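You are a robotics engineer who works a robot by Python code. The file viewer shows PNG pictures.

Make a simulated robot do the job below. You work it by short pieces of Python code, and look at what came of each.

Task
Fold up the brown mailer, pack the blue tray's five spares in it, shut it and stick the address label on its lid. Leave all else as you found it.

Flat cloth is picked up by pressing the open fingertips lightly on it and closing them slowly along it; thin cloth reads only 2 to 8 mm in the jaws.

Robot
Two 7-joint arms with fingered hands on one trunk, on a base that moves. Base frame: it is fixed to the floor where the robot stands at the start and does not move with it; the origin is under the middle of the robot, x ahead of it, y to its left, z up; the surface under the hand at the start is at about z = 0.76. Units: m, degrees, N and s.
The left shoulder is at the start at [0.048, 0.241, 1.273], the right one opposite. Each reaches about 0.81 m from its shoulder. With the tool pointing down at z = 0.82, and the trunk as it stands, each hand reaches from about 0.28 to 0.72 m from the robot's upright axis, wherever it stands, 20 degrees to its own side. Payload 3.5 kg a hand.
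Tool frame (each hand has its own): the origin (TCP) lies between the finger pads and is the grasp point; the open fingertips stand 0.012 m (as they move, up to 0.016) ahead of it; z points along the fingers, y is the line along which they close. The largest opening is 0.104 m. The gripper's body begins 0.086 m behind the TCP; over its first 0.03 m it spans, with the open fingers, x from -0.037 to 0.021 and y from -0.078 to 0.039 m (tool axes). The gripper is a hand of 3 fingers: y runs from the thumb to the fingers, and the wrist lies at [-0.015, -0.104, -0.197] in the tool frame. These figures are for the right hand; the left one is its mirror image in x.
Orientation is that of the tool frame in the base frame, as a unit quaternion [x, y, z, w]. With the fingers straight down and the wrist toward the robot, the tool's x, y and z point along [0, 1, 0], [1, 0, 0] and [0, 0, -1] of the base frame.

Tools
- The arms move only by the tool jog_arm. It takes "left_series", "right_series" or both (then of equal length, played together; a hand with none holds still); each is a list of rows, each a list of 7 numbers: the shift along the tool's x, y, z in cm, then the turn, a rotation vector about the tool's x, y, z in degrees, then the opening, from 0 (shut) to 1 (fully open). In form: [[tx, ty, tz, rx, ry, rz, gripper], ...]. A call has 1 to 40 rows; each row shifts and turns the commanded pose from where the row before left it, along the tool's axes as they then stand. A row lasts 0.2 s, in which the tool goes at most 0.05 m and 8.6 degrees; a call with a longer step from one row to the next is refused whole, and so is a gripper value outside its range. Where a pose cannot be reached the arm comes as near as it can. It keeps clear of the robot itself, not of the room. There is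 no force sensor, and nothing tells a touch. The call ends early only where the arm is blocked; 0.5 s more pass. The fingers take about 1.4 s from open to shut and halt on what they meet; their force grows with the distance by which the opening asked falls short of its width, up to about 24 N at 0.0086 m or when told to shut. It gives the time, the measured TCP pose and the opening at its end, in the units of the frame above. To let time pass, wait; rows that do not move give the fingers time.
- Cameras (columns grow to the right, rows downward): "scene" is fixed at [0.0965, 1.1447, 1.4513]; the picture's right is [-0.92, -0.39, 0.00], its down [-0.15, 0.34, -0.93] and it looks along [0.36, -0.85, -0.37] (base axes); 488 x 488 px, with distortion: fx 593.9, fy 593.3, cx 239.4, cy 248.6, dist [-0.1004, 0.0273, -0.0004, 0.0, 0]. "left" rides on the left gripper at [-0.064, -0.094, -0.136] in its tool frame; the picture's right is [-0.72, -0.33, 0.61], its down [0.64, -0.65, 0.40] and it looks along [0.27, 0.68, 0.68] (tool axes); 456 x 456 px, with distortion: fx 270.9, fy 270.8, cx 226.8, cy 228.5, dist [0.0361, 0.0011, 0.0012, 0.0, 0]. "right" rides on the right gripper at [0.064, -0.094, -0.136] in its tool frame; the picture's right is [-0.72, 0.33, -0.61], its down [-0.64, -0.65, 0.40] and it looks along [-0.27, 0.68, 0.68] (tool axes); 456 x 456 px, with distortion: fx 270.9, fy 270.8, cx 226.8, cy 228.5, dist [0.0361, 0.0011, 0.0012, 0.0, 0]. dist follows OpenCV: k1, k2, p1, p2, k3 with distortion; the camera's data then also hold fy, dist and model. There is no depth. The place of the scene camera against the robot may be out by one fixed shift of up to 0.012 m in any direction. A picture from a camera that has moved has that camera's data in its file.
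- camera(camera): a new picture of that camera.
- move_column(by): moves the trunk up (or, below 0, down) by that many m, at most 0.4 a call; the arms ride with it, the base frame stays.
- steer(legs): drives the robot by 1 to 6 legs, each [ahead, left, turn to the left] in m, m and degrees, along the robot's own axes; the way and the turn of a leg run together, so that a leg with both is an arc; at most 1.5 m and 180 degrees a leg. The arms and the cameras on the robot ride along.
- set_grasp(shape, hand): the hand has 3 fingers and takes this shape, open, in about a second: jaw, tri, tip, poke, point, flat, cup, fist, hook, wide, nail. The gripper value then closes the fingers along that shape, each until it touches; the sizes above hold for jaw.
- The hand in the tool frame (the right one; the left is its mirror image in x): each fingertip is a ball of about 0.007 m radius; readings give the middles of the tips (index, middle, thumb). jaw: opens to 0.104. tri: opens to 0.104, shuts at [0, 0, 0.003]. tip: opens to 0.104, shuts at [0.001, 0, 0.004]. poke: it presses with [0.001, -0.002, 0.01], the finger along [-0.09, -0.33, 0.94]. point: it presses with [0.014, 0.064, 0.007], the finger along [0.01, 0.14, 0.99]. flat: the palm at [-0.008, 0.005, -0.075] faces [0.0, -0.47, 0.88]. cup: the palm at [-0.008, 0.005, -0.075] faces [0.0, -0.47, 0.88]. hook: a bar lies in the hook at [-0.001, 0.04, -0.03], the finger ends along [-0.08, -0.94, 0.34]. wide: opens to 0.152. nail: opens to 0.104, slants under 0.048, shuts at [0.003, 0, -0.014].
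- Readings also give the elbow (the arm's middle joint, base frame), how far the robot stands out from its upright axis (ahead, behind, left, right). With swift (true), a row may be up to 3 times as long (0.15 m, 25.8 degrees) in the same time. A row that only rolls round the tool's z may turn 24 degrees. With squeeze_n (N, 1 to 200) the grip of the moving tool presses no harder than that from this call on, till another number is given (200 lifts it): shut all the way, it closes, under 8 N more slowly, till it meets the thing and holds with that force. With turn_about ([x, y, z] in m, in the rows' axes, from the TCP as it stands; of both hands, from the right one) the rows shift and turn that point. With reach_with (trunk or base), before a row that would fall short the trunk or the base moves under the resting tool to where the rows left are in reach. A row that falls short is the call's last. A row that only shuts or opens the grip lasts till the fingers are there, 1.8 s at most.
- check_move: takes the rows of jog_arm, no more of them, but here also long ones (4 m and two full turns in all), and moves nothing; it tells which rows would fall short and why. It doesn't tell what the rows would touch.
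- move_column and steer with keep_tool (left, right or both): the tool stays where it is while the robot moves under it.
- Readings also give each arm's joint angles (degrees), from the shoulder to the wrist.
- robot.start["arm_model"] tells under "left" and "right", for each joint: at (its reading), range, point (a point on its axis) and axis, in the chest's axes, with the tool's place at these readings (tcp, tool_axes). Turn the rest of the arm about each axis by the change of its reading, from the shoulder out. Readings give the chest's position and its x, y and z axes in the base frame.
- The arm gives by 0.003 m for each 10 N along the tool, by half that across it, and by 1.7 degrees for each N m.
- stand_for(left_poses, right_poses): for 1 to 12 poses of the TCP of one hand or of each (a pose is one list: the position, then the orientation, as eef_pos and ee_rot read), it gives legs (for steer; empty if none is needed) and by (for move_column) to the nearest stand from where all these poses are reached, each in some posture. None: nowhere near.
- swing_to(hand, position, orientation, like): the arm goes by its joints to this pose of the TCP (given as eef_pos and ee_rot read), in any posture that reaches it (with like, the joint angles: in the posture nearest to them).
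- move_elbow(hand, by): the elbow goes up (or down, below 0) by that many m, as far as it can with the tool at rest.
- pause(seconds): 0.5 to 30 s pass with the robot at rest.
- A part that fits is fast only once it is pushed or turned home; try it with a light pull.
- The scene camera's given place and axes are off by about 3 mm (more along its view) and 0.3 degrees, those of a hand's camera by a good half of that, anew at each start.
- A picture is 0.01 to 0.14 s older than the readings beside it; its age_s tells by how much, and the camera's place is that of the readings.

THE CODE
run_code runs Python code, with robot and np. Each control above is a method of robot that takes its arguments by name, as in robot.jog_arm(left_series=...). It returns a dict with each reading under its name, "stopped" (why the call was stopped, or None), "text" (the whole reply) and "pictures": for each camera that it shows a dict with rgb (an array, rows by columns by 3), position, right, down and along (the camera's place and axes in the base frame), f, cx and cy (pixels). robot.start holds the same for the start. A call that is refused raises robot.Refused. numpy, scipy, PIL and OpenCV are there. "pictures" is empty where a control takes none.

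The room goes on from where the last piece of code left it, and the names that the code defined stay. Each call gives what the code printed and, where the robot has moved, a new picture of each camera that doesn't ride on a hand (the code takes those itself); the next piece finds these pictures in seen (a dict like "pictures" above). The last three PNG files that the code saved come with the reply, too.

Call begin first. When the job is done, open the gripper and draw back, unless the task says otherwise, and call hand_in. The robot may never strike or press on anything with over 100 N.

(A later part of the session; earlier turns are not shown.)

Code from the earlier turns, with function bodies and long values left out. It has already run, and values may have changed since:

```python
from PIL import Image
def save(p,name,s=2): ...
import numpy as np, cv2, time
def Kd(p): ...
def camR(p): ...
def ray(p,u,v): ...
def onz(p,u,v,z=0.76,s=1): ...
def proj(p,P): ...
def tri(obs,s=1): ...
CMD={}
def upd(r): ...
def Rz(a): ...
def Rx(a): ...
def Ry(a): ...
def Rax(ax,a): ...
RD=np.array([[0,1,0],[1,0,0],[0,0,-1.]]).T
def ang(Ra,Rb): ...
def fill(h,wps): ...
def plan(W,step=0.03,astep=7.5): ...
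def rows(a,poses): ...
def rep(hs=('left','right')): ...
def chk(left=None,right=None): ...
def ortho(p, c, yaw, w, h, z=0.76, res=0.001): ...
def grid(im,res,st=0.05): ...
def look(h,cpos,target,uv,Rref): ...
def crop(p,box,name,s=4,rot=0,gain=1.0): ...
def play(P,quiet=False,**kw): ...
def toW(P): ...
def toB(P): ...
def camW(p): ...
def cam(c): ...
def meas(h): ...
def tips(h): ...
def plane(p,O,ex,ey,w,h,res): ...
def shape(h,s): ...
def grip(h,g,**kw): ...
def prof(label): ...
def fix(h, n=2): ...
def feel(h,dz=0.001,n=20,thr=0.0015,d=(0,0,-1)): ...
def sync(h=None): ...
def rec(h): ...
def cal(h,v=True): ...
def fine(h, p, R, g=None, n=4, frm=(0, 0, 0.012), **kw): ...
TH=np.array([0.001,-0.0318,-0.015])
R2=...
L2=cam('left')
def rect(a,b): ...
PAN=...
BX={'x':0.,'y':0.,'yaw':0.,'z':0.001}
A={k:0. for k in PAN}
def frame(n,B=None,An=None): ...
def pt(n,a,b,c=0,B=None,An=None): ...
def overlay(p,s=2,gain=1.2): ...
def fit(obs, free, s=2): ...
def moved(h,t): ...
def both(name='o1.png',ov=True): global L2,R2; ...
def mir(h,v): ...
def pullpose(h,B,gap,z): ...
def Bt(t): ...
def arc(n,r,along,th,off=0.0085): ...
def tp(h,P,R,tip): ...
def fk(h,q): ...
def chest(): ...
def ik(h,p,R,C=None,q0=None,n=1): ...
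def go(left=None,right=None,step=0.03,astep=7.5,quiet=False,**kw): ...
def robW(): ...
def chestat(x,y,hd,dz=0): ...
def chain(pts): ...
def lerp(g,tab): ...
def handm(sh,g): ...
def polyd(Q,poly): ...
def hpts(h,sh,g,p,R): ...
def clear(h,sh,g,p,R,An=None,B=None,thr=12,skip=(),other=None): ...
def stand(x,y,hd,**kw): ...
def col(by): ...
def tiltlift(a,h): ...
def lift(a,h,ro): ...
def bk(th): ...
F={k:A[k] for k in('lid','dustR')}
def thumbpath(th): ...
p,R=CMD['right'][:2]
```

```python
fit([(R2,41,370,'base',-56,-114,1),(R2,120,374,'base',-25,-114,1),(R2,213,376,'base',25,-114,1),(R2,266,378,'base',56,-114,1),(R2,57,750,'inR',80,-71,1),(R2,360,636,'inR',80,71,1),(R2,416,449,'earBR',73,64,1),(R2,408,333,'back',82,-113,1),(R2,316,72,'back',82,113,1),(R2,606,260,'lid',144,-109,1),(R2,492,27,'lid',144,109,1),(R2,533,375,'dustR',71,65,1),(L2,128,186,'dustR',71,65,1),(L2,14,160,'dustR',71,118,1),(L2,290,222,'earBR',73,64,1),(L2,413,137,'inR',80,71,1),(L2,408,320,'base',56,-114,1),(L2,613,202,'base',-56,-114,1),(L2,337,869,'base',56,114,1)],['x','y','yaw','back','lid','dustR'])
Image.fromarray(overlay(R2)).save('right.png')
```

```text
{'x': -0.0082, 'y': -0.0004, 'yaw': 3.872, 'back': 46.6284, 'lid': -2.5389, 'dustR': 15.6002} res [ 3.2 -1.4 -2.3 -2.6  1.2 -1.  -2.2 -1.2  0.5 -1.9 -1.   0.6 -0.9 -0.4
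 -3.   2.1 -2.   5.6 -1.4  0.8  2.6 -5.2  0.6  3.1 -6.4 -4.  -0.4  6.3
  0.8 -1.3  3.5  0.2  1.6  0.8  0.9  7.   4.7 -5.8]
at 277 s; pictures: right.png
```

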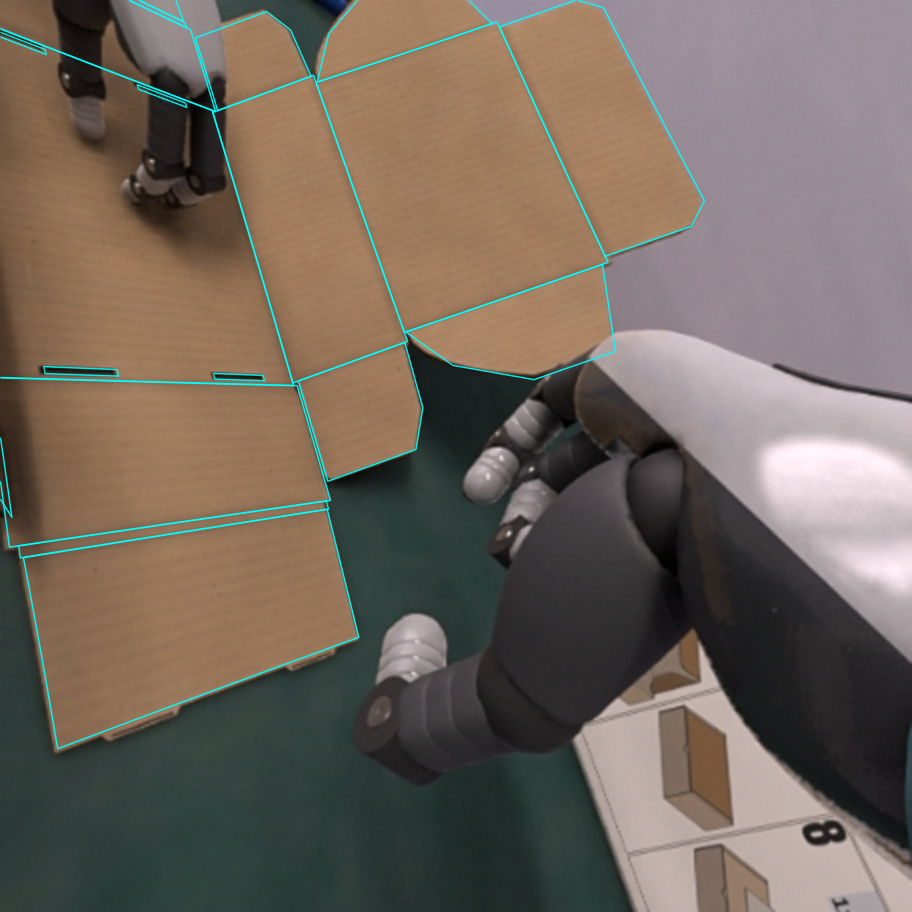

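```python
def Rfrom(y,z):
    z=np.array(z,float);z/=np.linalg.norm(z);y=np.array(y,float);y=y-z*(y@z);y/=np.linalg.norm(y)
    return np.array([np.cross(y,z),y,z]).T
def RB(): return Rz(BX['yaw'])
def PB(x,y,z): return RB()@np.array([x,y,0])+np.array([BX['x'],BX['y'],z])
FJ=np.array([-0.0025,0.0585,0.004])
def st2(th): 
    An=dict(A);An.update(back=th,lid=np.interp(th,[50,95],[-2.5,17]));return An
def pull2(th,gap=0,al=-72):
    An=st2(th);L=th+An['lid']
    ro=np.interp(L,[45,100,150],[35,-10,-35])
    R=RB()@Ry(ro)@Rfrom((1,0,0),(0.05,1,0))
    n=frame('tuck',An=An)[1][:,2]
    P=pt('tuck',28,al,-(9+8.5*abs(R[:,0]@n)+gap),An=An)
    return tp('right',P,R,FJ),An
RLh=RB()@Rz(-30)@RD; PLh=PB(0.0,0.245,0.010)
q0=[40,50,-60,80,60,0,-40]
for t,g,al in ((47,15,-140),(47,15,-72),(47,0,-72),(70,0,-72),(95,0,-72),(115,0,-72),(133,0,-72)):
    (p,R),An=pull2(t,g,al); q0,e,pts=ik('right',p,R,q0=q0)
    print(t,p,clear('right','jaw',1,p,R,An,thr=20),'|',clear('left','jaw',.9,PLh,RLh,An,thr=20,skip=['inL','strL','outL']),round(e,1),np.round(q0),pts[3],pts[5])
```

```text
47 [ 0.2276 -0.1258  0.2004]  | middle/table:-2 index/table:-1 thumb/table:0 0.0 [ 44.  56. -40.  76. 123. -36.  51.] [-0.1202 -0.4236  0.291 ] [ 0.1386 -0.324   0.2535]
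47 [ 0.223  -0.058   0.2004] index/tuck:2 palm/dustR:16 middle/tuck:19 | middle/table:-2 index/table:-1 thumb/table:0 0.0 [ 50.  52. -48.  80. 113. -28.  63.] [-0.1028 -0.4013  0.2879] [ 0.134  -0.2562  0.2535]
47 [ 0.2125 -0.0587  0.2111] index/tuck:-10 middle/tuck:4 middle/lid:15 middle/dustR:18 palm/dustR:19 | middle/table:-2 index/table:-1 thumb/table:0 0.0 [ 50.  55. -50.  85. 111. -26.  67.] [-0.1067 -0.4127  0.2965] [ 0.1236 -0.2569  0.2642]
70 [ 0.0936 -0.0667  0.2568] index/tuck:-10 middle/tuck:2 middle/lid:14 middle/dustR:18 | middle/table:-2 index/table:-1 thumb/table:0 0.0 [ 32.  73. -49. 118. 100.   8.  62.] [-0.1682 -0.4834  0.3341] [-0.0083 -0.2658  0.2608]
95 [-0.0479 -0.0763  0.234 ] index/tuck:-9 middle/tuck:0 middle/lid:13 middle/dustR:17 | middle/table:-2 index/table:-1 thumb/table:0 0.0 [ 13.  77. -59. 130.  74.  45.  47.] [-0.2037 -0.5024  0.3379] [-0.1403 -0.2747  0.188 ]
115 [-0.124  -0.0815  0.1888] index/tuck:-7 middle/tuck:0 middle/lid:13 middle/dustR:16 | middle/table:-2 index/table:-1 thumb/table:0 0.0 [  4.  71. -67. 124.  57.  58.  39.] [-0.2261 -0.4959  0.3012] [-0.2068 -0.2792  0.1252]
133 [-0.1772 -0.0851  0.1273] index/tuck:-4 middle/tuck:0 middle/lid:13 middle/dustR:16 | middle/table:-2 index/table:-1 thumb/table:0 index/earBL:15 0.0 [  1.  60. -72. 108.  43.  69.  36.] [-0.2496 -0.4742  0.253 ] [-0.2489 -0.2821  0.0495]
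at 277 s; pictures: none, as the robot has not moved
```

```python
def pull2(th,gap=0,al=-75):
    An=st2(th);L=th+An['lid']
    ro=np.interp(L,[45,100,150],[35,5,0]); dn=np.interp(L,[45,100,150],[0,0.1,0.25])
    R=RB()@Ry(ro)@Rfrom((1,0,0),(-0.08,1,-dn))
    n=frame('tuck',An=An)[1][:,2]
    P=pt('tuck',28,al,-(np.interp(L,[45,150],[13,9])+8.5*abs(R[:,0]@n)+gap),An=An)
    return tp('right',P,R,FJ),An
for t,g,al in ((47,12,-140),(47,12,-75),(47,0,-75),(70,0,-75),(95,0,-75),(115,0,-75),(133,0,-75)):
    (p,R),An=pull2(t,g,al); q0,e,pts=ik('right',p,R,q0=q0)
    print(t,p,clear('right','jaw',1,p,R,An,thr=20),round(e,1),np.round(q0),pts[3],pts[5])
go(left=[(PB(-0.01,0.06,0.13),Rz(-58)@RD),(PLh+[0,0,0.12],RLh,0.9),(PLh+[0,0,0.02],RLh)])
go(left=[(PLh,RLh)],step=0.008)
shape('right','jaw')
p,R=pull2(47,12,-150)[0]
chk(right=[(p+[-0.06,-0.05,0],R),(p,R),pull2(47,12)[0]]+[pull2(t)[0] for t in (50,70,90,110,125,135)])
```

```text
47 [ 0.2294 -0.1333  0.1993]  0.0 [  99.   52. -138.   63.   41.   47.  171.] [-0.0538 -0.3886  0.4094] [ 0.1624 -0.3432  0.2376]
47 [ 0.225  -0.0684  0.1993] index/tuck:9 middle/tuck:20 palm/dustR:20 0.0 [  99.   48. -134.   69.   45.   37.  167.] [-0.0434 -0.3693  0.4094] [ 0.158  -0.2784  0.2376]
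47 [ 0.2166 -0.069   0.2079] index/tuck:-2 middle/tuck:8 middle/lid:17 0.0 [ 101.   51. -134.   73.   45.   35.  166.] [-0.0482 -0.3793  0.4169] [ 0.1496 -0.279   0.2461]
70 [ 0.1002 -0.0767  0.2648] index/tuck:-2 middle/tuck:3 middle/lid:14 0.0 [  98.   76. -118.  112.   50.   15.  130.] [-0.1335 -0.4776  0.4141] [ 0.0292 -0.2875  0.2888]
95 [-0.0439 -0.0862  0.2568] middle/tuck:2 index/tuck:4 middle/lid:14 0.0 [  92.   93. -125.  139.   88.   20.   61.] [-0.2164 -0.521   0.41  ] [-0.1173 -0.2966  0.2752]
115 [-0.1243 -0.0913  0.2209] middle/tuck:1 index/tuck:12 middle/lid:15 9.9 [  60.   93. -115.  143.   80.   34.   49.] [-0.2183 -0.5217  0.4102] [-0.1896 -0.3052  0.2351]
133 [-0.1833 -0.0951  0.1664] middle/tuck:0 index/tuck:15 middle/lid:16 0.0 [  49.   85. -124.  142.   82.   47.   28.] [-0.2018 -0.5119  0.3787] [-0.2583 -0.3028  0.2014]
left t 280.2 pos [-0.0271  0.2456  0.0257] err mm [-2.4  1.6 -4.3] aerr 0.5 w 0.0962 q [40.2, 36.3, -51.8, 100.1, 45.4, -56.2, 2.9]
left t 281.3 pos [-0.0237  0.2441  0.0133] err mm [1.1 0.1 3.3] aerr 1.2 w 0.0948 q [39.1, 35.4, -52.1, 98.0, 44.4, -53.4, 2.0]
right hand would fall short: row 7, 8 (row 7: joint 4 at its end (1 is at the shoulder); short by 0.01 m and 1.0 degrees; another posture of the arm reaches the last pose; with reach_with the robot looks for a place from which the rows are in reach)
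right fingertips at the last pose, as now bent (base frame): [[0.407, -0.31, 0.922], [0.405, -0.313, 0.906], [0.291, -0.301, 0.919]]
at 282 s; pictures: scene
```

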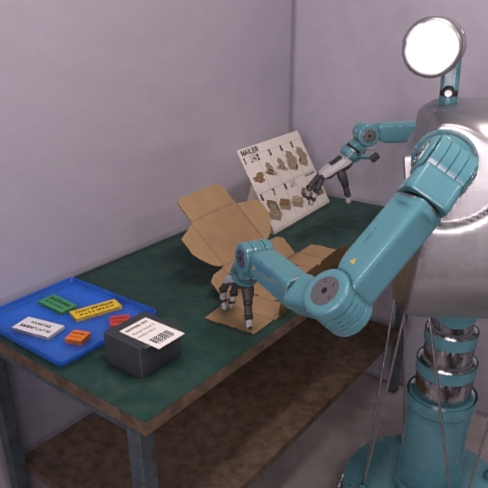

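```python
def swd(h,p,R,st):
    c,Rc=chestat(*st); s=c+Rc@np.array([0.02,0.2405 if h=='left' else -0.2405,0]); w=np.array(p)+R@mir(h,[-0.015,-0.104,-0.197]); return np.linalg.norm(w-s)
for st in [(-0.454,-0.03,18,0),(-0.454,-0.03,18,0.05),(-0.47,0.0,10,0.0),(-0.47,0.0,10,0.04),(-0.46,0.0,5,0.03)]:
    print(st,[round(swd('right',*pull2(*a)[0],st),3) for a in ((47,12,-150),(47,0),(95,0),(115,0),(125,0),(135,0))],round(swd('left',PLh,RLh,st),3))
go(left=[(PLh+[0,0,0.1],RLh)],quiet=True)
stand(-0.462,0.0,9); col(0.03)
go(left=[(PLh+[0,0,0.04],RLh)]);fine('left',PLh+[0,0,0.012],RLh); go(left=[(PLh,RLh)],step=0.006)
p,R=pull2(47,12,-150)[0]
chk(right=[(p+[-0.06,-0.05,0],R),(p,R),pull2(47,12)[0]]+[pull2(t)[0] for t in (50,70,90,110,125,135)])
```

```text
(-0.454, -0.03, 18, 0) [np.float64(0.531), np.float64(0.504), np.float64(0.262), np.float64(0.229), np.float64(0.234), np.float64(0.254)] 0.427
(-0.454, -0.03, 18, 0.05) [np.float64(0.552), np.float64(0.525), np.float64(0.295), np.float64(0.271), np.float64(0.28), np.float64(0.301)] 0.455
(-0.47, 0.0, 10, 0.0) [np.float64(0.576), np.float64(0.548), np.float64(0.301), np.float64(0.26), np.float64(0.258), np.float64(0.271)] 0.406
(-0.47, 0.0, 10, 0.04) [np.float64(0.591), np.float64(0.563), np.float64(0.324), np.float64(0.289), np.float64(0.291), np.float64(0.307)] 0.43
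(-0.46, 0.0, 5, 0.03) [np.float64(0.594), np.float64(0.567), np.float64(0.324), np.float64(0.285), np.float64(0.285), np.float64(0.299)] 0.4
stand (array([-0.4645,  0.0017]), 8.6) None []
chest [-0.4235  0.0088  0.4664] [0.1102 0.0167 0.9938] None
left t 289.2 pos [-0.0233  0.2423  0.051 ] err mm [ 1.5 -1.8  1. ] aerr 0.2 w 0.0947 q [30.2, 39.8, -43.8, 105.3, 38.7, -58.0, 9.8]
cal left 4 [ 1.4 -1.4  1.6] 0.24
left t 295.1 pos [-0.0248  0.2447  0.0145] err mm [-0.1  0.6  4.5] aerr 0.9 w 0.0941 q [27.1, 38.6, -44.7, 99.9, 37.2, -50.5, 7.3]
right hand would fall short: row 2 (row 2: the arm is stretched; short by 0.01 m and 0.0 degrees; another posture of the arm reaches the last pose; with reach_with the robot looks for a place from which the rows are in reach)
right fingertips at the last pose, as now bent (base frame): [[0.405, -0.307, 0.925], [0.407, -0.311, 0.908], [0.29, -0.298, 0.922]]
at 295 s; pictures: scene
```

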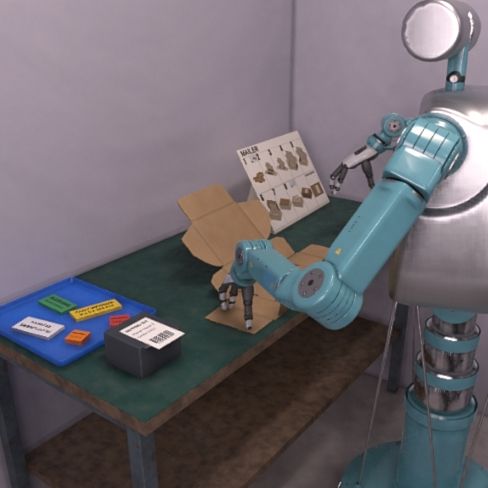

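```python
def pull2(th,gap=0,al=-75):
    An=st2(th);L=th+An['lid']
    ro=np.interp(L,[45,100,150],[30,5,0]); dn=np.interp(L,[45,100,150],[0,0.1,0.25])
    R=RB()@Ry(ro)@Rfrom((1,0,0),(np.interp(L,[45,70],[0.1,-0.08]),1,-dn))
    n=frame('tuck',An=An)[1][:,2]
    P=pt('tuck',28,al,-(np.interp(L,[45,70,150],[17,12,9])+8.5*abs(R[:,0]@n)+gap),An=An)
    return tp('right',P,R,FJ),An
for a in ((47,10,-140),(47,10,-75),(55,0,-75)): print(clear('right','jaw',1,*pull2(*a)[0],pull2(*a)[1],thr=25))
p,R=pull2(47,10,-135)[0]
w=[(p+[-0.1,-0.08,0.01],R),(p+[-0.04,-0.03,0],R),(p,R)]
chk(right=w+[pull2(47,10)[0]]+[pull2(t)[0] for t in (50,70,90,110,125,135)])
go(right=w,step=0.025); upd(robot.pause(seconds=0.5)); sync('right'); go(right=[(p,R)])
both()
```

```text
index/tuck:5 palm/dustR:12 middle/dustR:20 middle/tuck:23
index/tuck:-4 middle/tuck:9 middle/lid:18 palm/dustR:21 middle/dustR:23
every row is in reach
right fingertips at the last pose, as now bent (base frame): [[0.405, -0.307, 0.925], [0.407, -0.311, 0.908], [0.29, -0.298, 0.921]]
right t 299.8 pos [ 0.2255 -0.1183  0.195 ] err mm [-1.3 -0.3  1.5] aerr 0.3 w 0.1023 q [46.6, 25.5, -15.9, 51.2, 95.5, -53.4, 37.1]
right t 300.7 pos [ 0.2257 -0.1193  0.1927] err mm [-1.1 -1.4 -0.8] aerr 0.1 w 0.1023 q [46.7, 25.4, -15.8, 50.7, 95.5, -53.4, 36.8]
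at 301 s; pictures: scene, left.png, right.png
```

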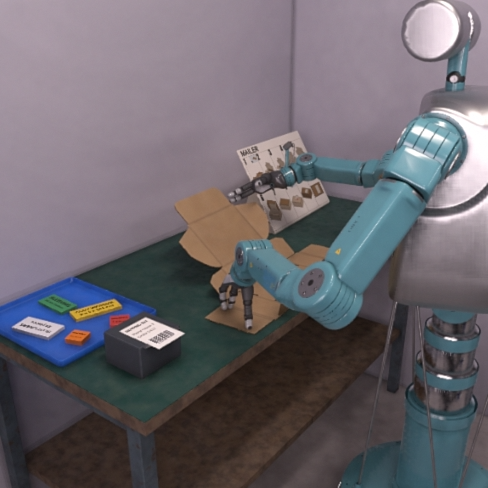

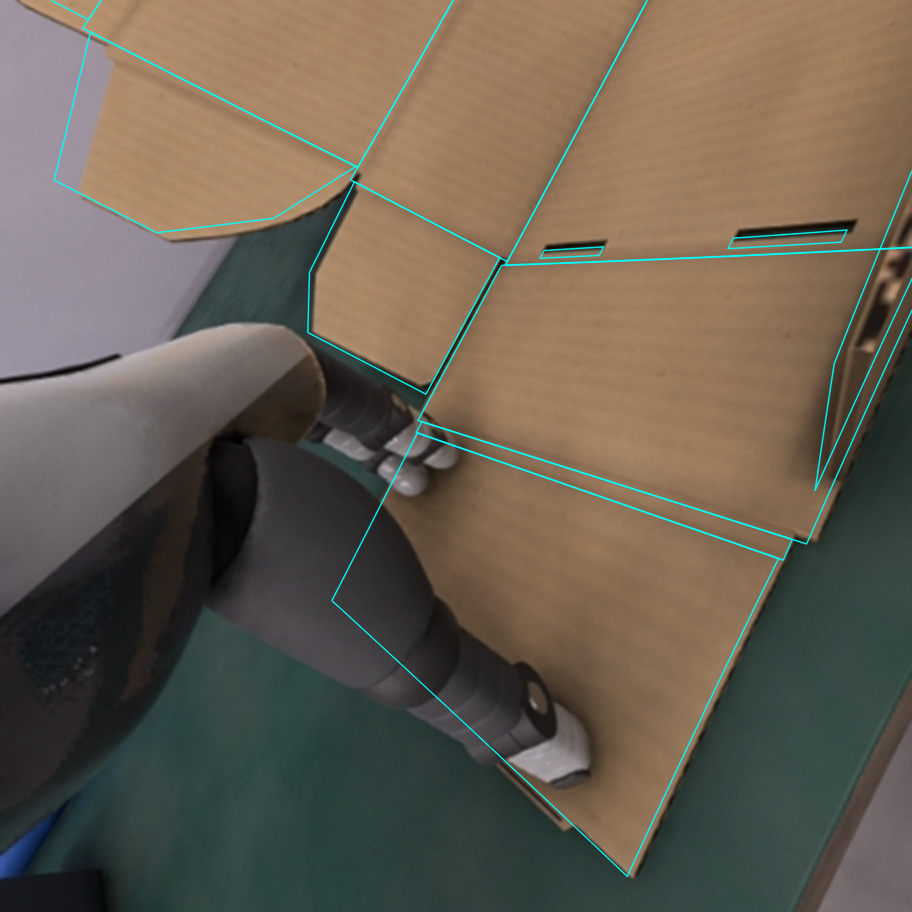

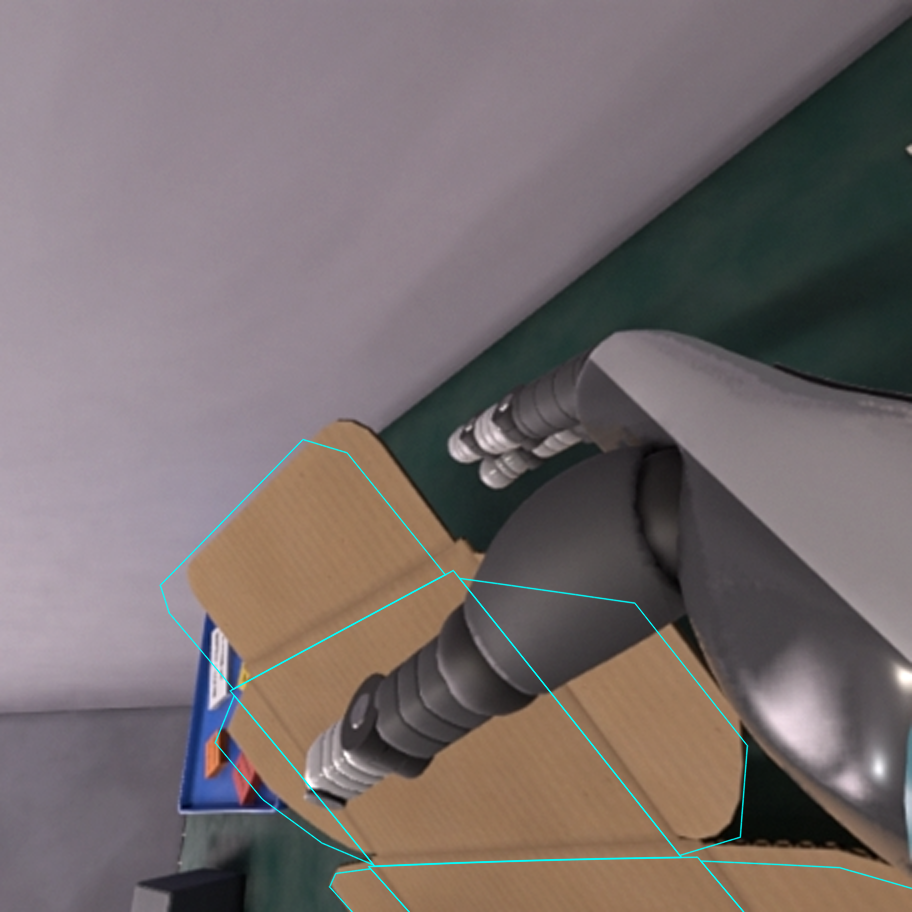

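```python
fit([(R2,462,539,'lid',146,-108,1),(R2,243,668,'lid',146,108,1),(R2,378,854,'back',82,113,1),(L2,172,241,'dustL',71,-65,1),(L2,81,197,'dustL',71,-118,1),(L2,108,46,'lid',146,108,1),(L2,358,178,'back',82,113,1),(L2,313,333,'earBL',73,-64,1)],['back','lid'])
th0=A['back']+A['lid']
for t in (47,44,42,40): print(t,clear('right','jaw',1,*pull2(t,10,-75)[0],dict(A),thr=30))
```

```text
{'back': 41.3168, 'lid': -0.6018} res [ 4.6 12.   6.6  4.  -0.6  1.4 -3.5  3.4 -5.8  1.2 -1.5  7.6 -1.3  3.4
 -2.9  2.8]
47 index/tuck:-8 middle/tuck:4 middle/lid:16 palm/dustR:16 middle/dustR:17 index/lid:24 index/dustR:28
44 index/tuck:-1 palm/dustR:10 middle/dustR:17 middle/tuck:18 middle/lid:22 index/lid:23 index/dustR:27
42 palm/dustR:6 index/tuck:7 middle/dustR:19 index/lid:24 middle/lid:27 middle/tuck:27 index/dustR:28
40 palm/dustR:2 index/tuck:16 middle/dustR:24 index/lid:27 thumb/dustR:27
at 301 s; pictures: none, as the robot has not moved
```

```python
go(right=[pull2(42,8,-130)[0],pull2(42,8,-75)[0]],step=0.012)
R3=cam('right');Image.fromarray(overlay(R3)).save('o1.png')
go(right=[pull2(t)[0] for t in range(45,111,5)],step=0.015,astep=4)
A.update(st2(110))
both()
```

```text
right t 302.6 pos [ 0.2361 -0.0591  0.1768] err mm [ 1.  -1.9  0.4] aerr 0.1 w 0.1023 q [49.7, 18.0, -17.6, 44.9, 92.5, -48.8, 34.9]
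right t 309.3 pos [-0.1046 -0.09    0.2339] err mm [0.7 0.1 1.4] aerr 0.5 w 0.1029 q [-22.9, 38.0, 5.3, 132.7, 95.5, -35.7, 26.3]
at 309 s; pictures: scene, o1.png, left.png, right.png
```

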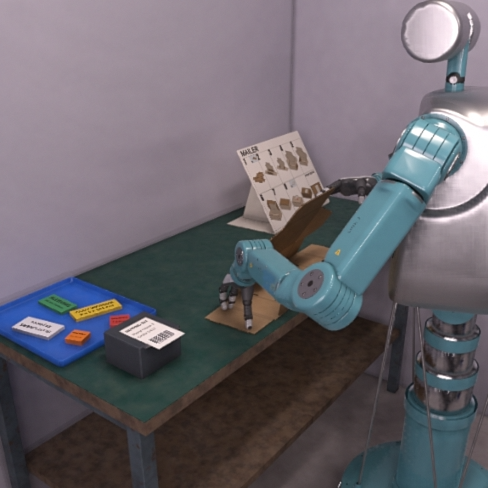

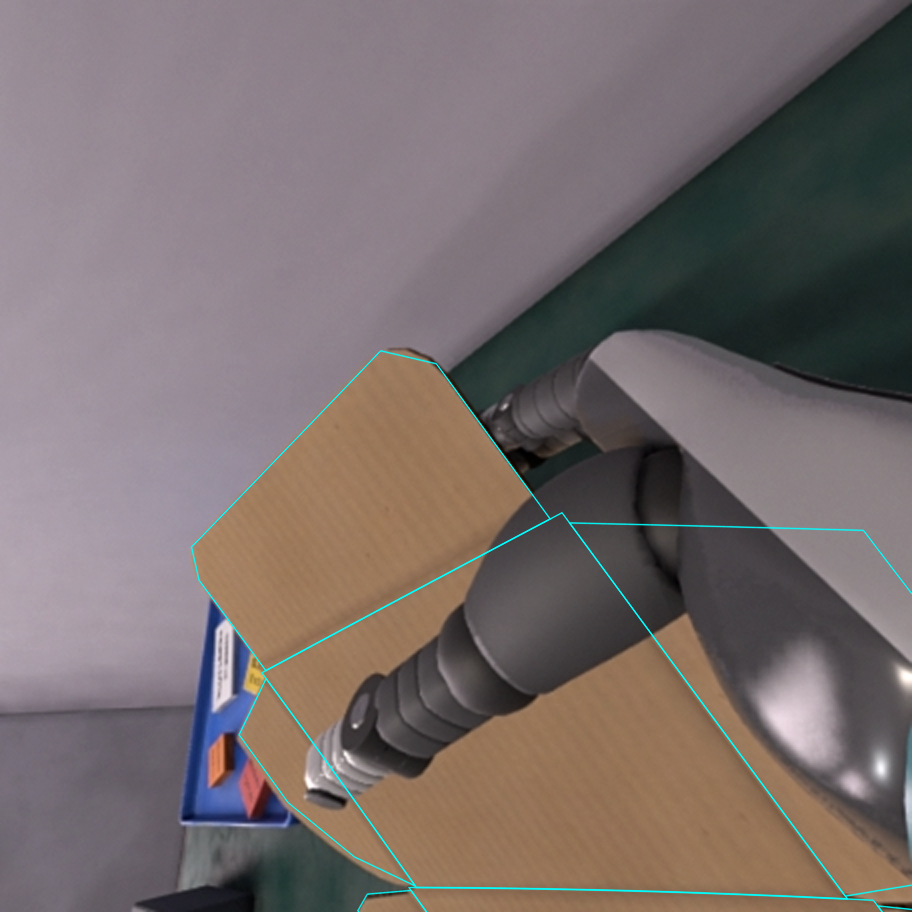

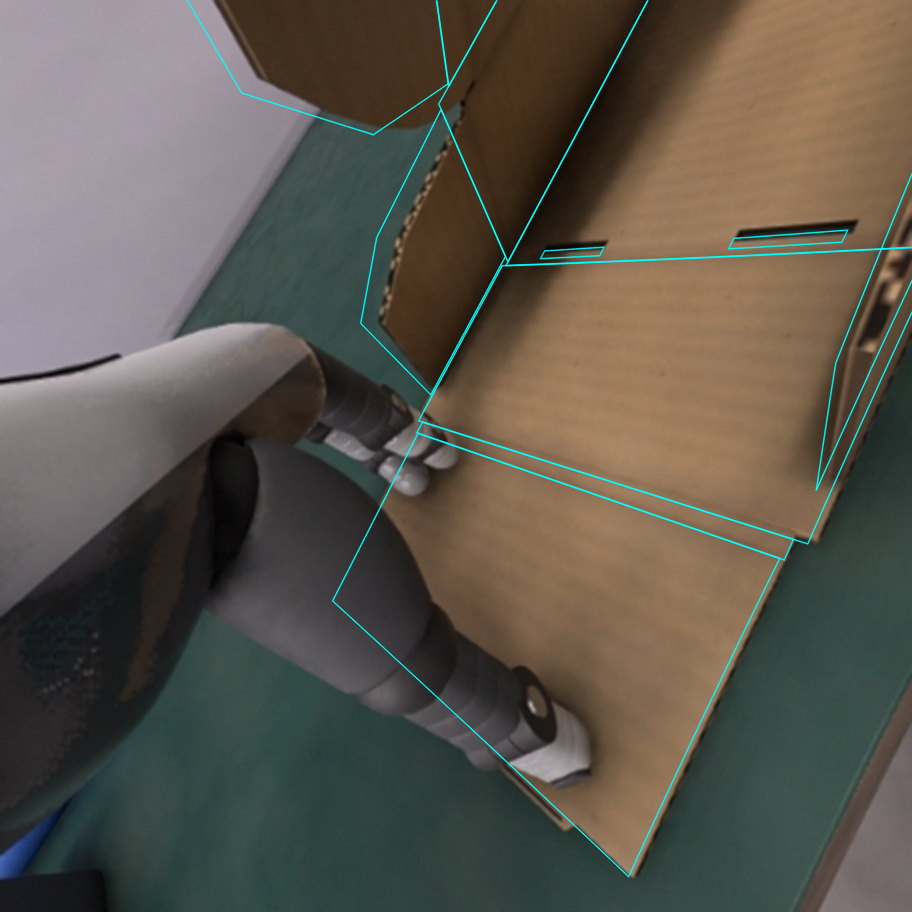

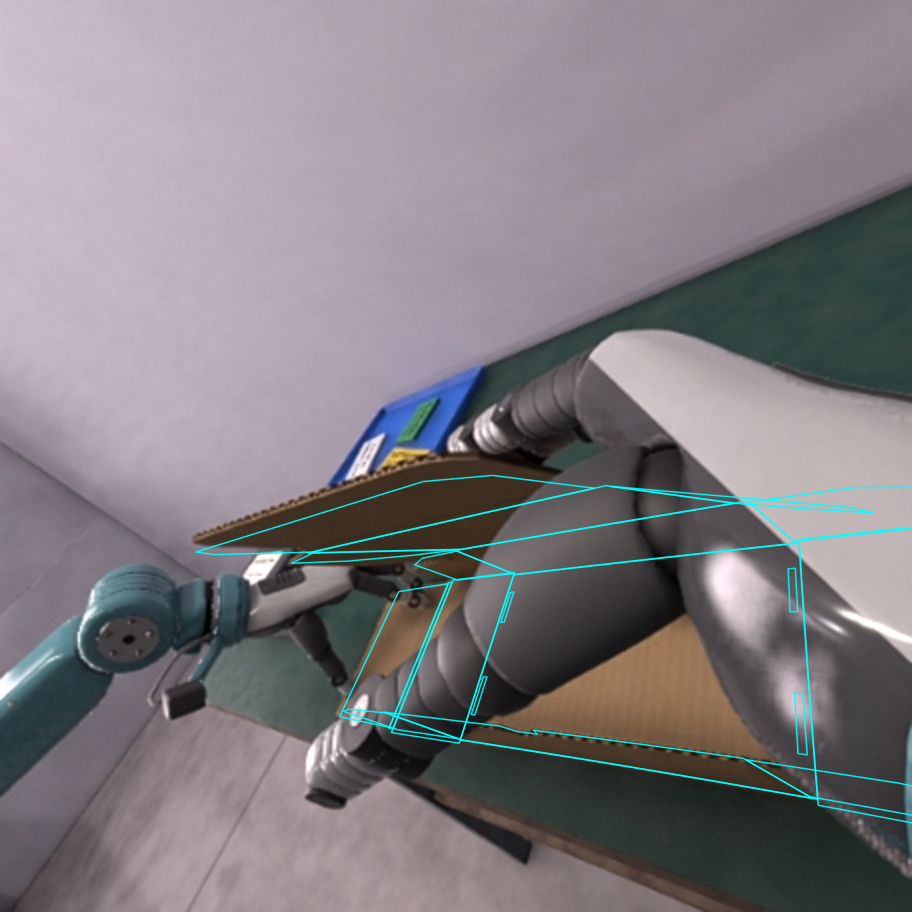

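```python
fit([(L2,383,322,'earBL',73,-64,0),(L2,399,240,'earBL',48,-77,0),(L2,262,78,'dustL',71,-65,0),(L2,466,93,'back',82,113,0)],['back','lid'])
d=A['back']-110
go(right=[pull2(t)[0] for t in (115,120,131-d)],step=0.015,astep=4)
A['back']=131
L3=cam('left');Image.fromarray(overlay(L3)).save('o1.png')
go(right=[pull2(t)[0] for t in (120,115,110,105,100,95,90,85,80,75)],step=0.02,astep=5)
A.update(back=90,lid=2)
both()
```

```text
{'back': 116.8386, 'lid': 6.246} res [-5.7  7.2 -0.7  3.2 -4.8 13.8  2.9  3.8]
right t 311.0 pos [-0.1555 -0.0933  0.1963] err mm [0.8 0.1 0.8] aerr 0.6 w 0.1031 q [-34.7, 31.8, 7.1, 133.4, 100.1, -36.9, 8.9]
right t 315.5 pos [ 0.0703 -0.0774  0.2677] err mm [-0.2  1.3  0.5] aerr 0.3 w 0.1031 q [20.0, 36.8, -11.1, 101.8, 97.3, -45.2, 43.1]
at 315 s; pictures: scene, o1.png, left.png, right.png
```

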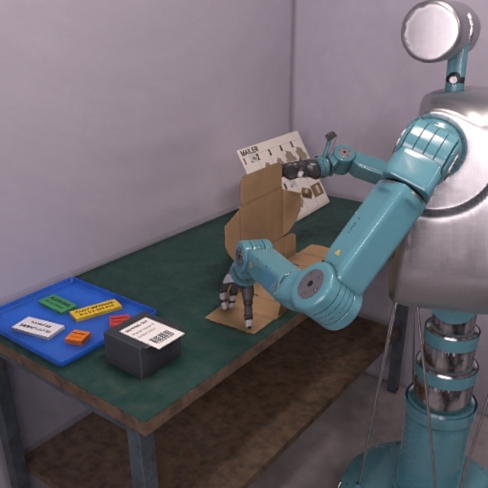

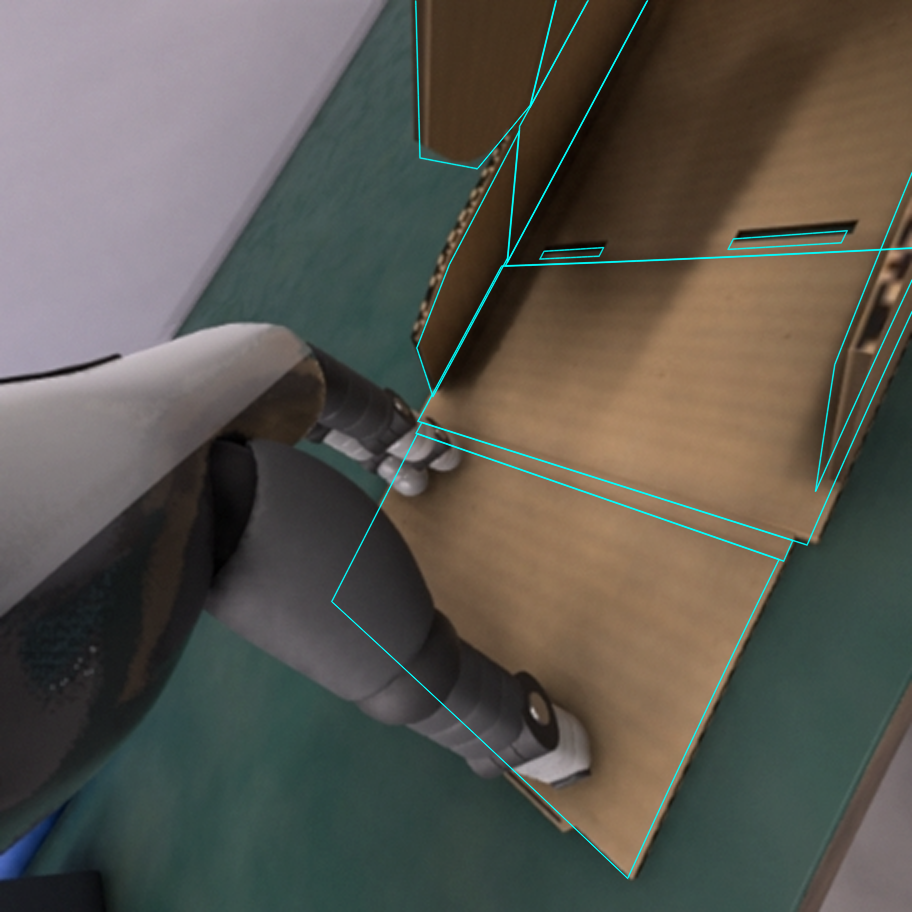

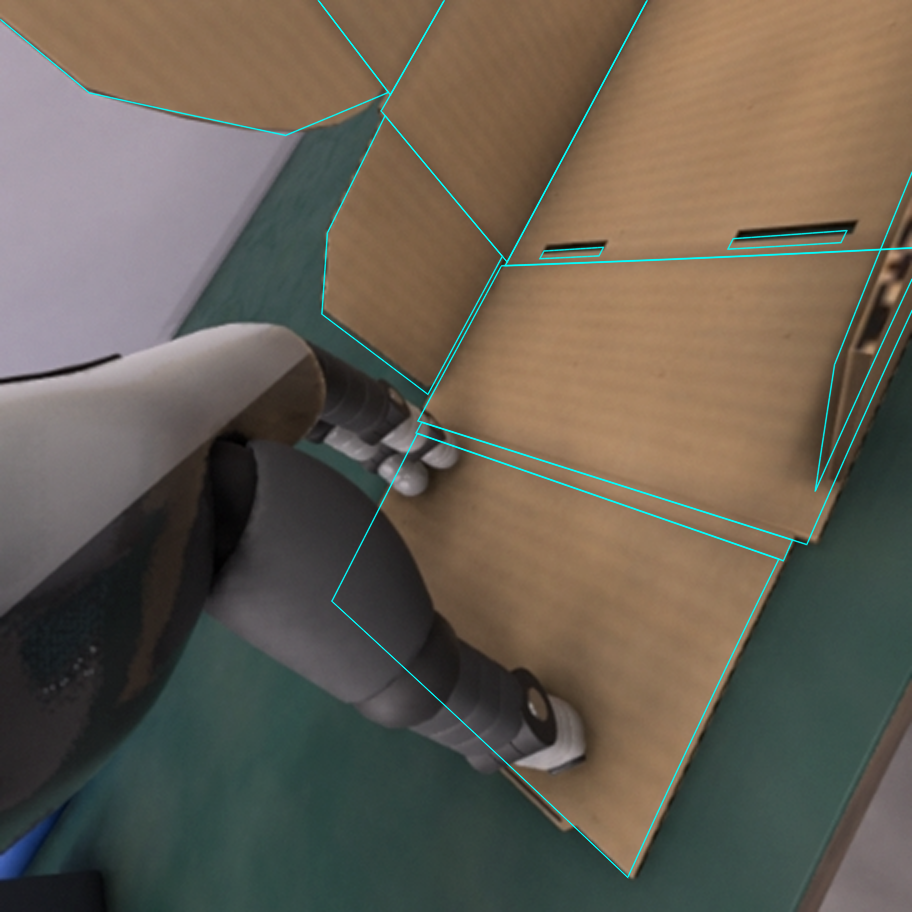

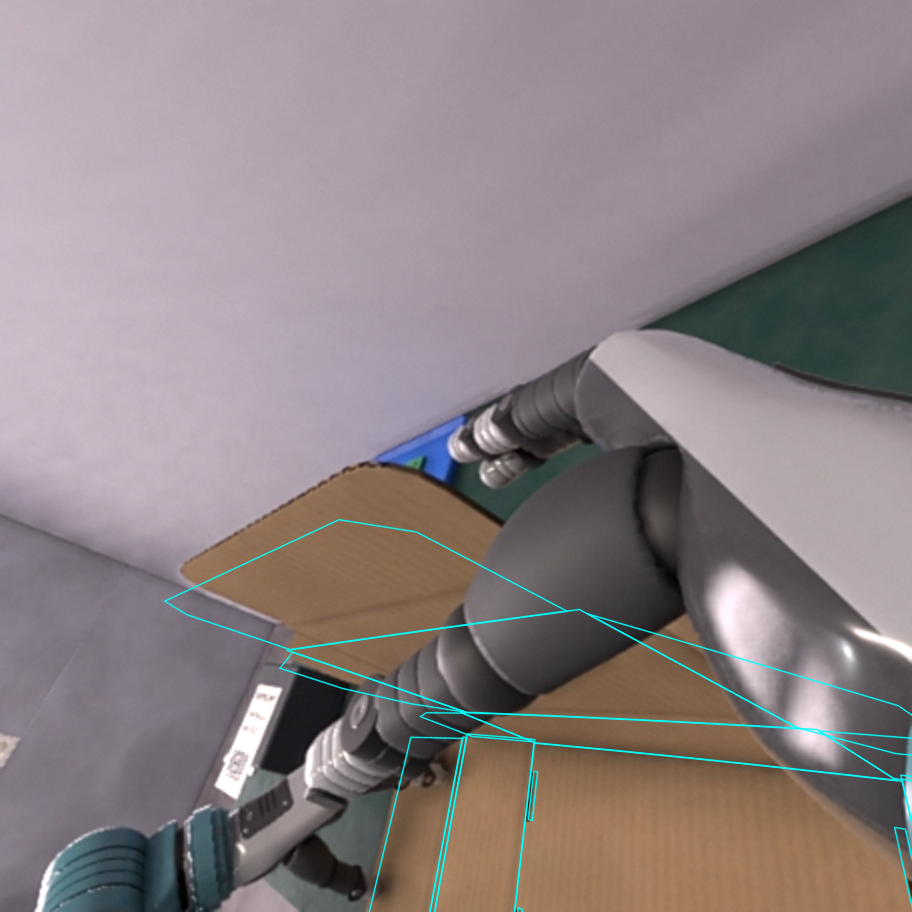

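```python
Ra=R2;La=L2
upd(robot.pause(seconds=20))
both()
fit([(Ra,181,570,'tuck',75,101,0),(Ra,375,465,'tuck',74,-101,0),(La,322,313,'earBL',73,-64,0),(La,89,92,'dustL',71,-65,0)],['back','lid'])
```

```text
{'back': 90.893, 'lid': -3.3764} res [-0.8  6.6 14.   1.8  0.7  0.8 -2.3  4. ]
at 335 s; pictures: scene, left.png, right.png
```

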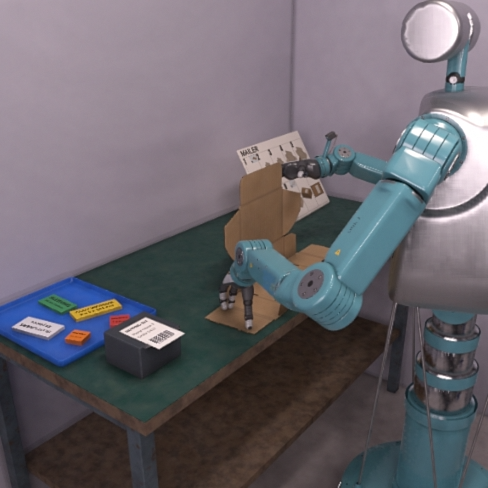

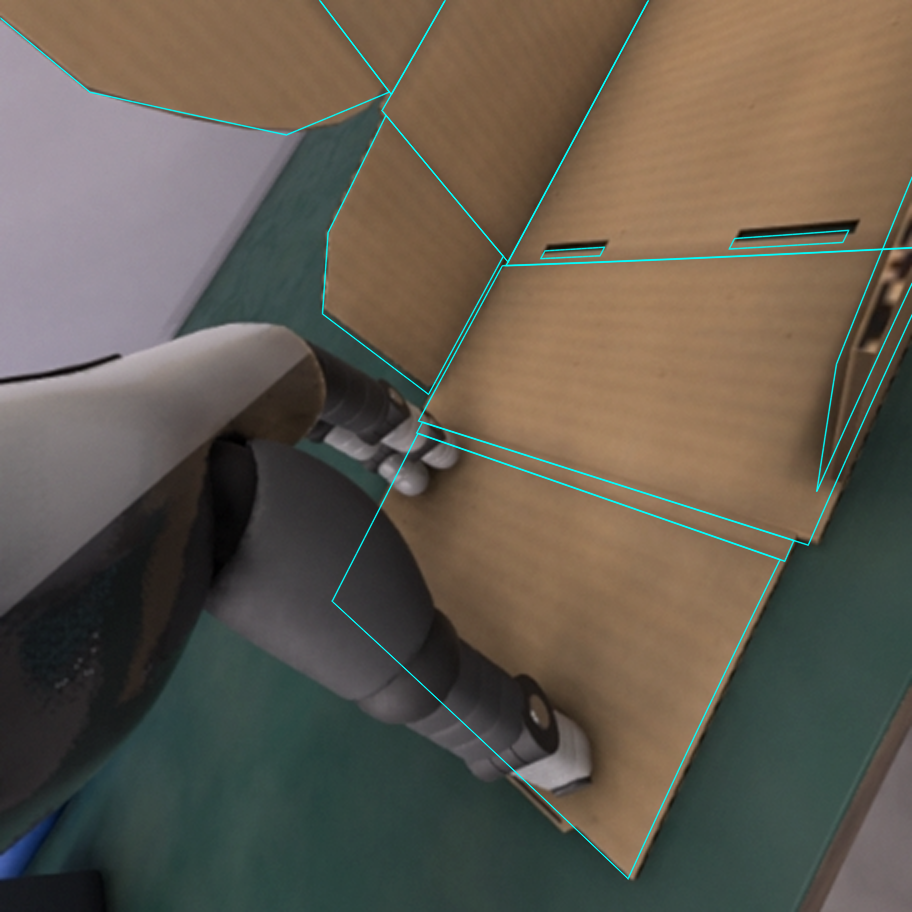

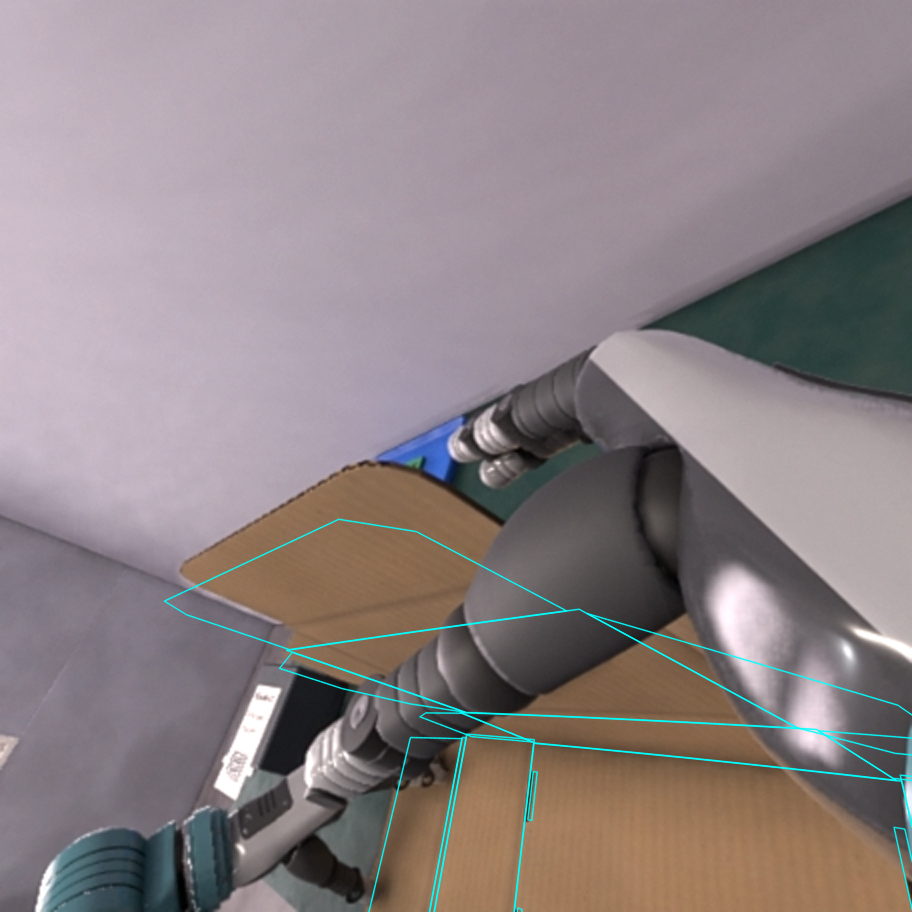

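```python
p,R=CMD['right'][:2]
go(right=[(p+[0,-0.09,0],R),(p+[-0.08,-0.15,-0.02],R)],left=[(PLh+[0,0,0.05],RLh),(PLh+[-0.03,0,0.14],RLh)])
go(right=[([-0.1,-0.2,0.18],Rz(25)@RD)],left=[([-0.1,0.2,0.18],Rz(-25)@RD)])
stand(-0.50,0.0,3)
go(right=[([-0.09,-0.15,0.18],Rz(30)@RD)],left=[([-0.09,0.15,0.18],Rz(-25)@RD)])
both()
```

```text
left t 337.9 pos [-0.0586  0.2469  0.1506] err mm [-3.8  2.8  0.6] aerr 0.3 w 0.0924 q [32.7, 48.0, -37.6, 124.7, 45.5, -71.6, 17.9]
right t 337.9 pos [-0.009  -0.2287  0.2478] err mm [0.4 0.  0.6] aerr 0.3 w 0.1031 q [-7.5, 42.7, 18.6, 103.1, 118.5, -60.8, 23.9]
NOTE right hand out of reach, approached as far as the arm can row 12 (row 12: joint 4 at its end (1 is at the shoulder); short by 0.009 m and 6.0 degrees)
STOPPED None
left t 340.8 pos [-0.0984  0.2051  0.1773] err mm [ 1.6  5.1 -2.7] aerr 0.3 w 0.0924 q [33.0, 45.0, -39.5, 136.7, 39.8, -82.2, 28.5]
right t 340.8 pos [-0.084  -0.2037  0.1907] err mm [16.  -3.7 10.7] aerr 13.5 w 0.1031 q [-15.8, 66.5, 9.9, 143.7, 55.2, -62.0, 38.2]
stand (array([-0.4972,  0.0021]), 3.0) None []
left t 344.2 pos [-0.093   0.1498  0.1823] err mm [-3.  -0.2  2.3] aerr 0.3 w 0.0924 q [37.0, 38.2, -41.9, 132.6, 35.0, -87.7, 33.0]
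right t 344.2 pos [-0.0901 -0.1491  0.1812] err mm [-0.1  0.9  1.2] aerr 0.2 w 0.1031 q [29.2, 45.5, -33.3, 136.7, 38.6, -84.8, 30.1]
at 344 s; pictures: scene, left.png, right.png
```

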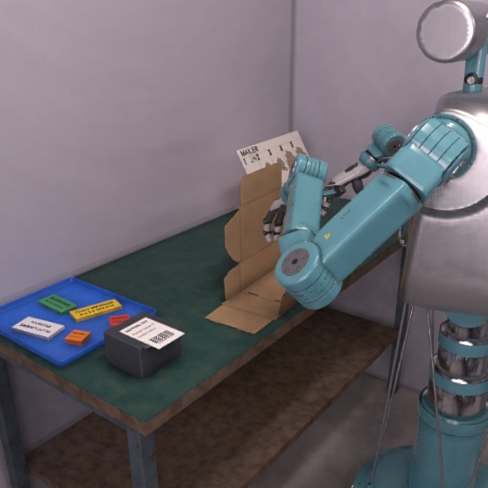

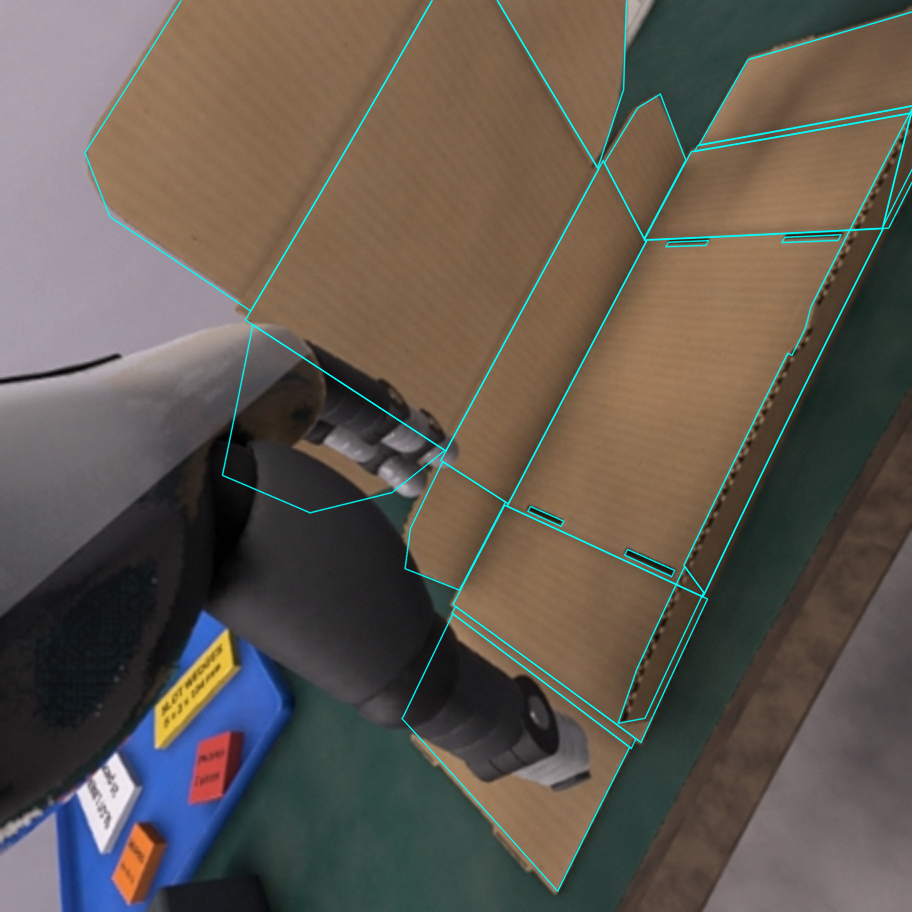

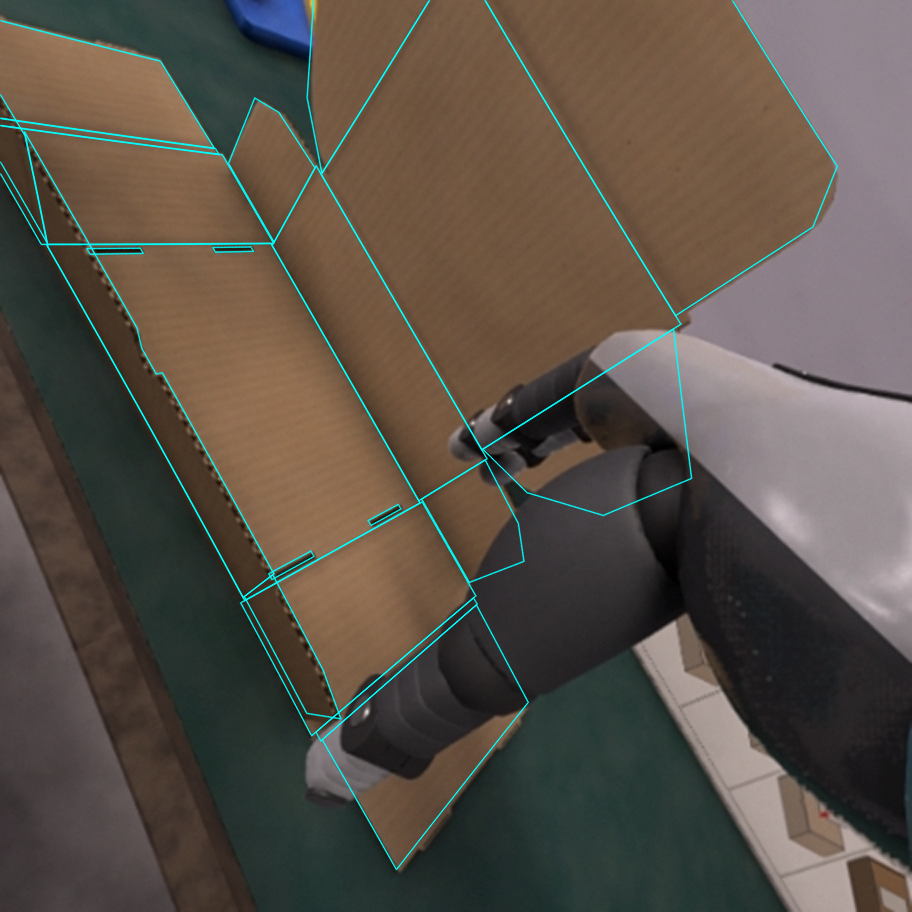

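```python
PAN['lid']=('back',(82,0),0,rect(148,110)); PAN['tuck']=('lid',(147.5,0),0,[(0,-105),(58,-105),(71,-101),(77,-88),(77,88),(71,101),(58,105),(0,105)])
PAN['dustL']=('lid',(0,110),90,[(0,-1),(15,-3),(40,-19),(60,-44),(71,-65),(71,-118),(0,-142)]); PAN['dustR']=('lid',(0,-110),-90,[(0,1),(15,3),(40,19),(60,44),(71,65),(71,118),(0,142)])
A['front']=77
def holdpose(h,x=0.02,y=0.045,yaw=58,z=0.009):
    s=1 if h=='left' else -1
    return PB(x,s*y,z),RB()@Rz(-s*yaw)@RD
PLh,RLh=holdpose('left')
Rf=RB()@Rz(15)@Ry(-27)@RD
def fw(t): 
    An=dict(A,front=t); return tp('right',arc('front',68,65,t),Rf,TH),An
for t in (70,100,134): print(clear('right','nail',.45,*fw(t)[0],fw(t)[1],other=('jaw',.3,PLh,RLh)),'|',clear('left','jaw',.3,PLh,RLh,fw(t)[1],thr=20,skip=['base']))
shape('right','nail');grip('right',.45)
go(left=[(PLh+[-0.02,0,0.12],RLh,0.3),(PLh+[0,0,0.03],RLh)],right=[tp('right',PB(-0.125,-0.065,0.11),Rf,TH)])
fine('left',PLh+[0,0,0.012],RLh); go(left=[(PLh,RLh)],step=0.006)
fine('right',*fw(66)[0],frm=(-0.005,0,0.02))
go(right=[fw(t)[0] for t in (80,90,100,110,120,127,134)],step=0.008)
A['front']=132
L3=cam('left');Image.fromarray(overlay(L3)).save('o1.png')
go(right=[fw(t)[0] for t in (120,110,100,90,80)]+[tp('right',PB(-0.11,-0.065,0.11),Rf,TH)],step=0.01)
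A['front']=90
both()
```

```text
thumb/front:0 | index/table:-2 middle/table:-2 thumb/table:-1 middle/back:10 middle/lid:15 palm/lid:16 palm/back:17
thumb/front:0 | index/table:-2 middle/table:-2 thumb/table:-1 middle/back:10 middle/lid:15 palm/lid:16 palm/back:17
thumb/front:0 | index/table:-2 middle/table:-2 thumb/table:-1 thumb/front:8 middle/back:10 middle/lid:15 palm/lid:16 palm/back:17
left t 349.5 pos [0.0076 0.0463 0.041 ] err mm [-1.1  0.4  2. ] aerr 0.2 w 0.0319 q [45.4, 16.8, -55.0, 80.6, 47.7, -56.4, -12.7]
right t 349.5 pos [-0.0982 -0.0638  0.1126] err mm [-3.2 -0.6  1.5] aerr 0.3 w 0.0467 q [2.5, 29.2, -45.2, 131.2, -24.7, -57.0, 46.3]
cal left 4 [-0.1  0.4  1.3] 0.26
left t 354.7 pos [0.0093 0.0455 0.0165] err mm [ 0.6 -0.4  7.5] aerr 0.1 w 0.0327 q [44.6, 15.0, -55.6, 75.0, 48.0, -52.9, -15.6]
cal right 4 [-1.4  0.5  0.5] 0.31
right t 364.6 pos [-0.0031 -0.0574  0.06  ] err mm [ 1.4 -0.2  3.1] aerr 0.3 w 0.0478 q [14.7, 24.1, -44.0, 107.2, -19.4, -43.5, 48.3]
right t 368.1 pos [-0.0774 -0.0617  0.1122] err mm [2.6 0.6 1.1] aerr 0.3 w 0.047 q [5.5, 28.8, -44.4, 128.5, -22.3, -55.8, 46.2]
at 368 s; pictures: scene, o1.png, left.png, right.png
```

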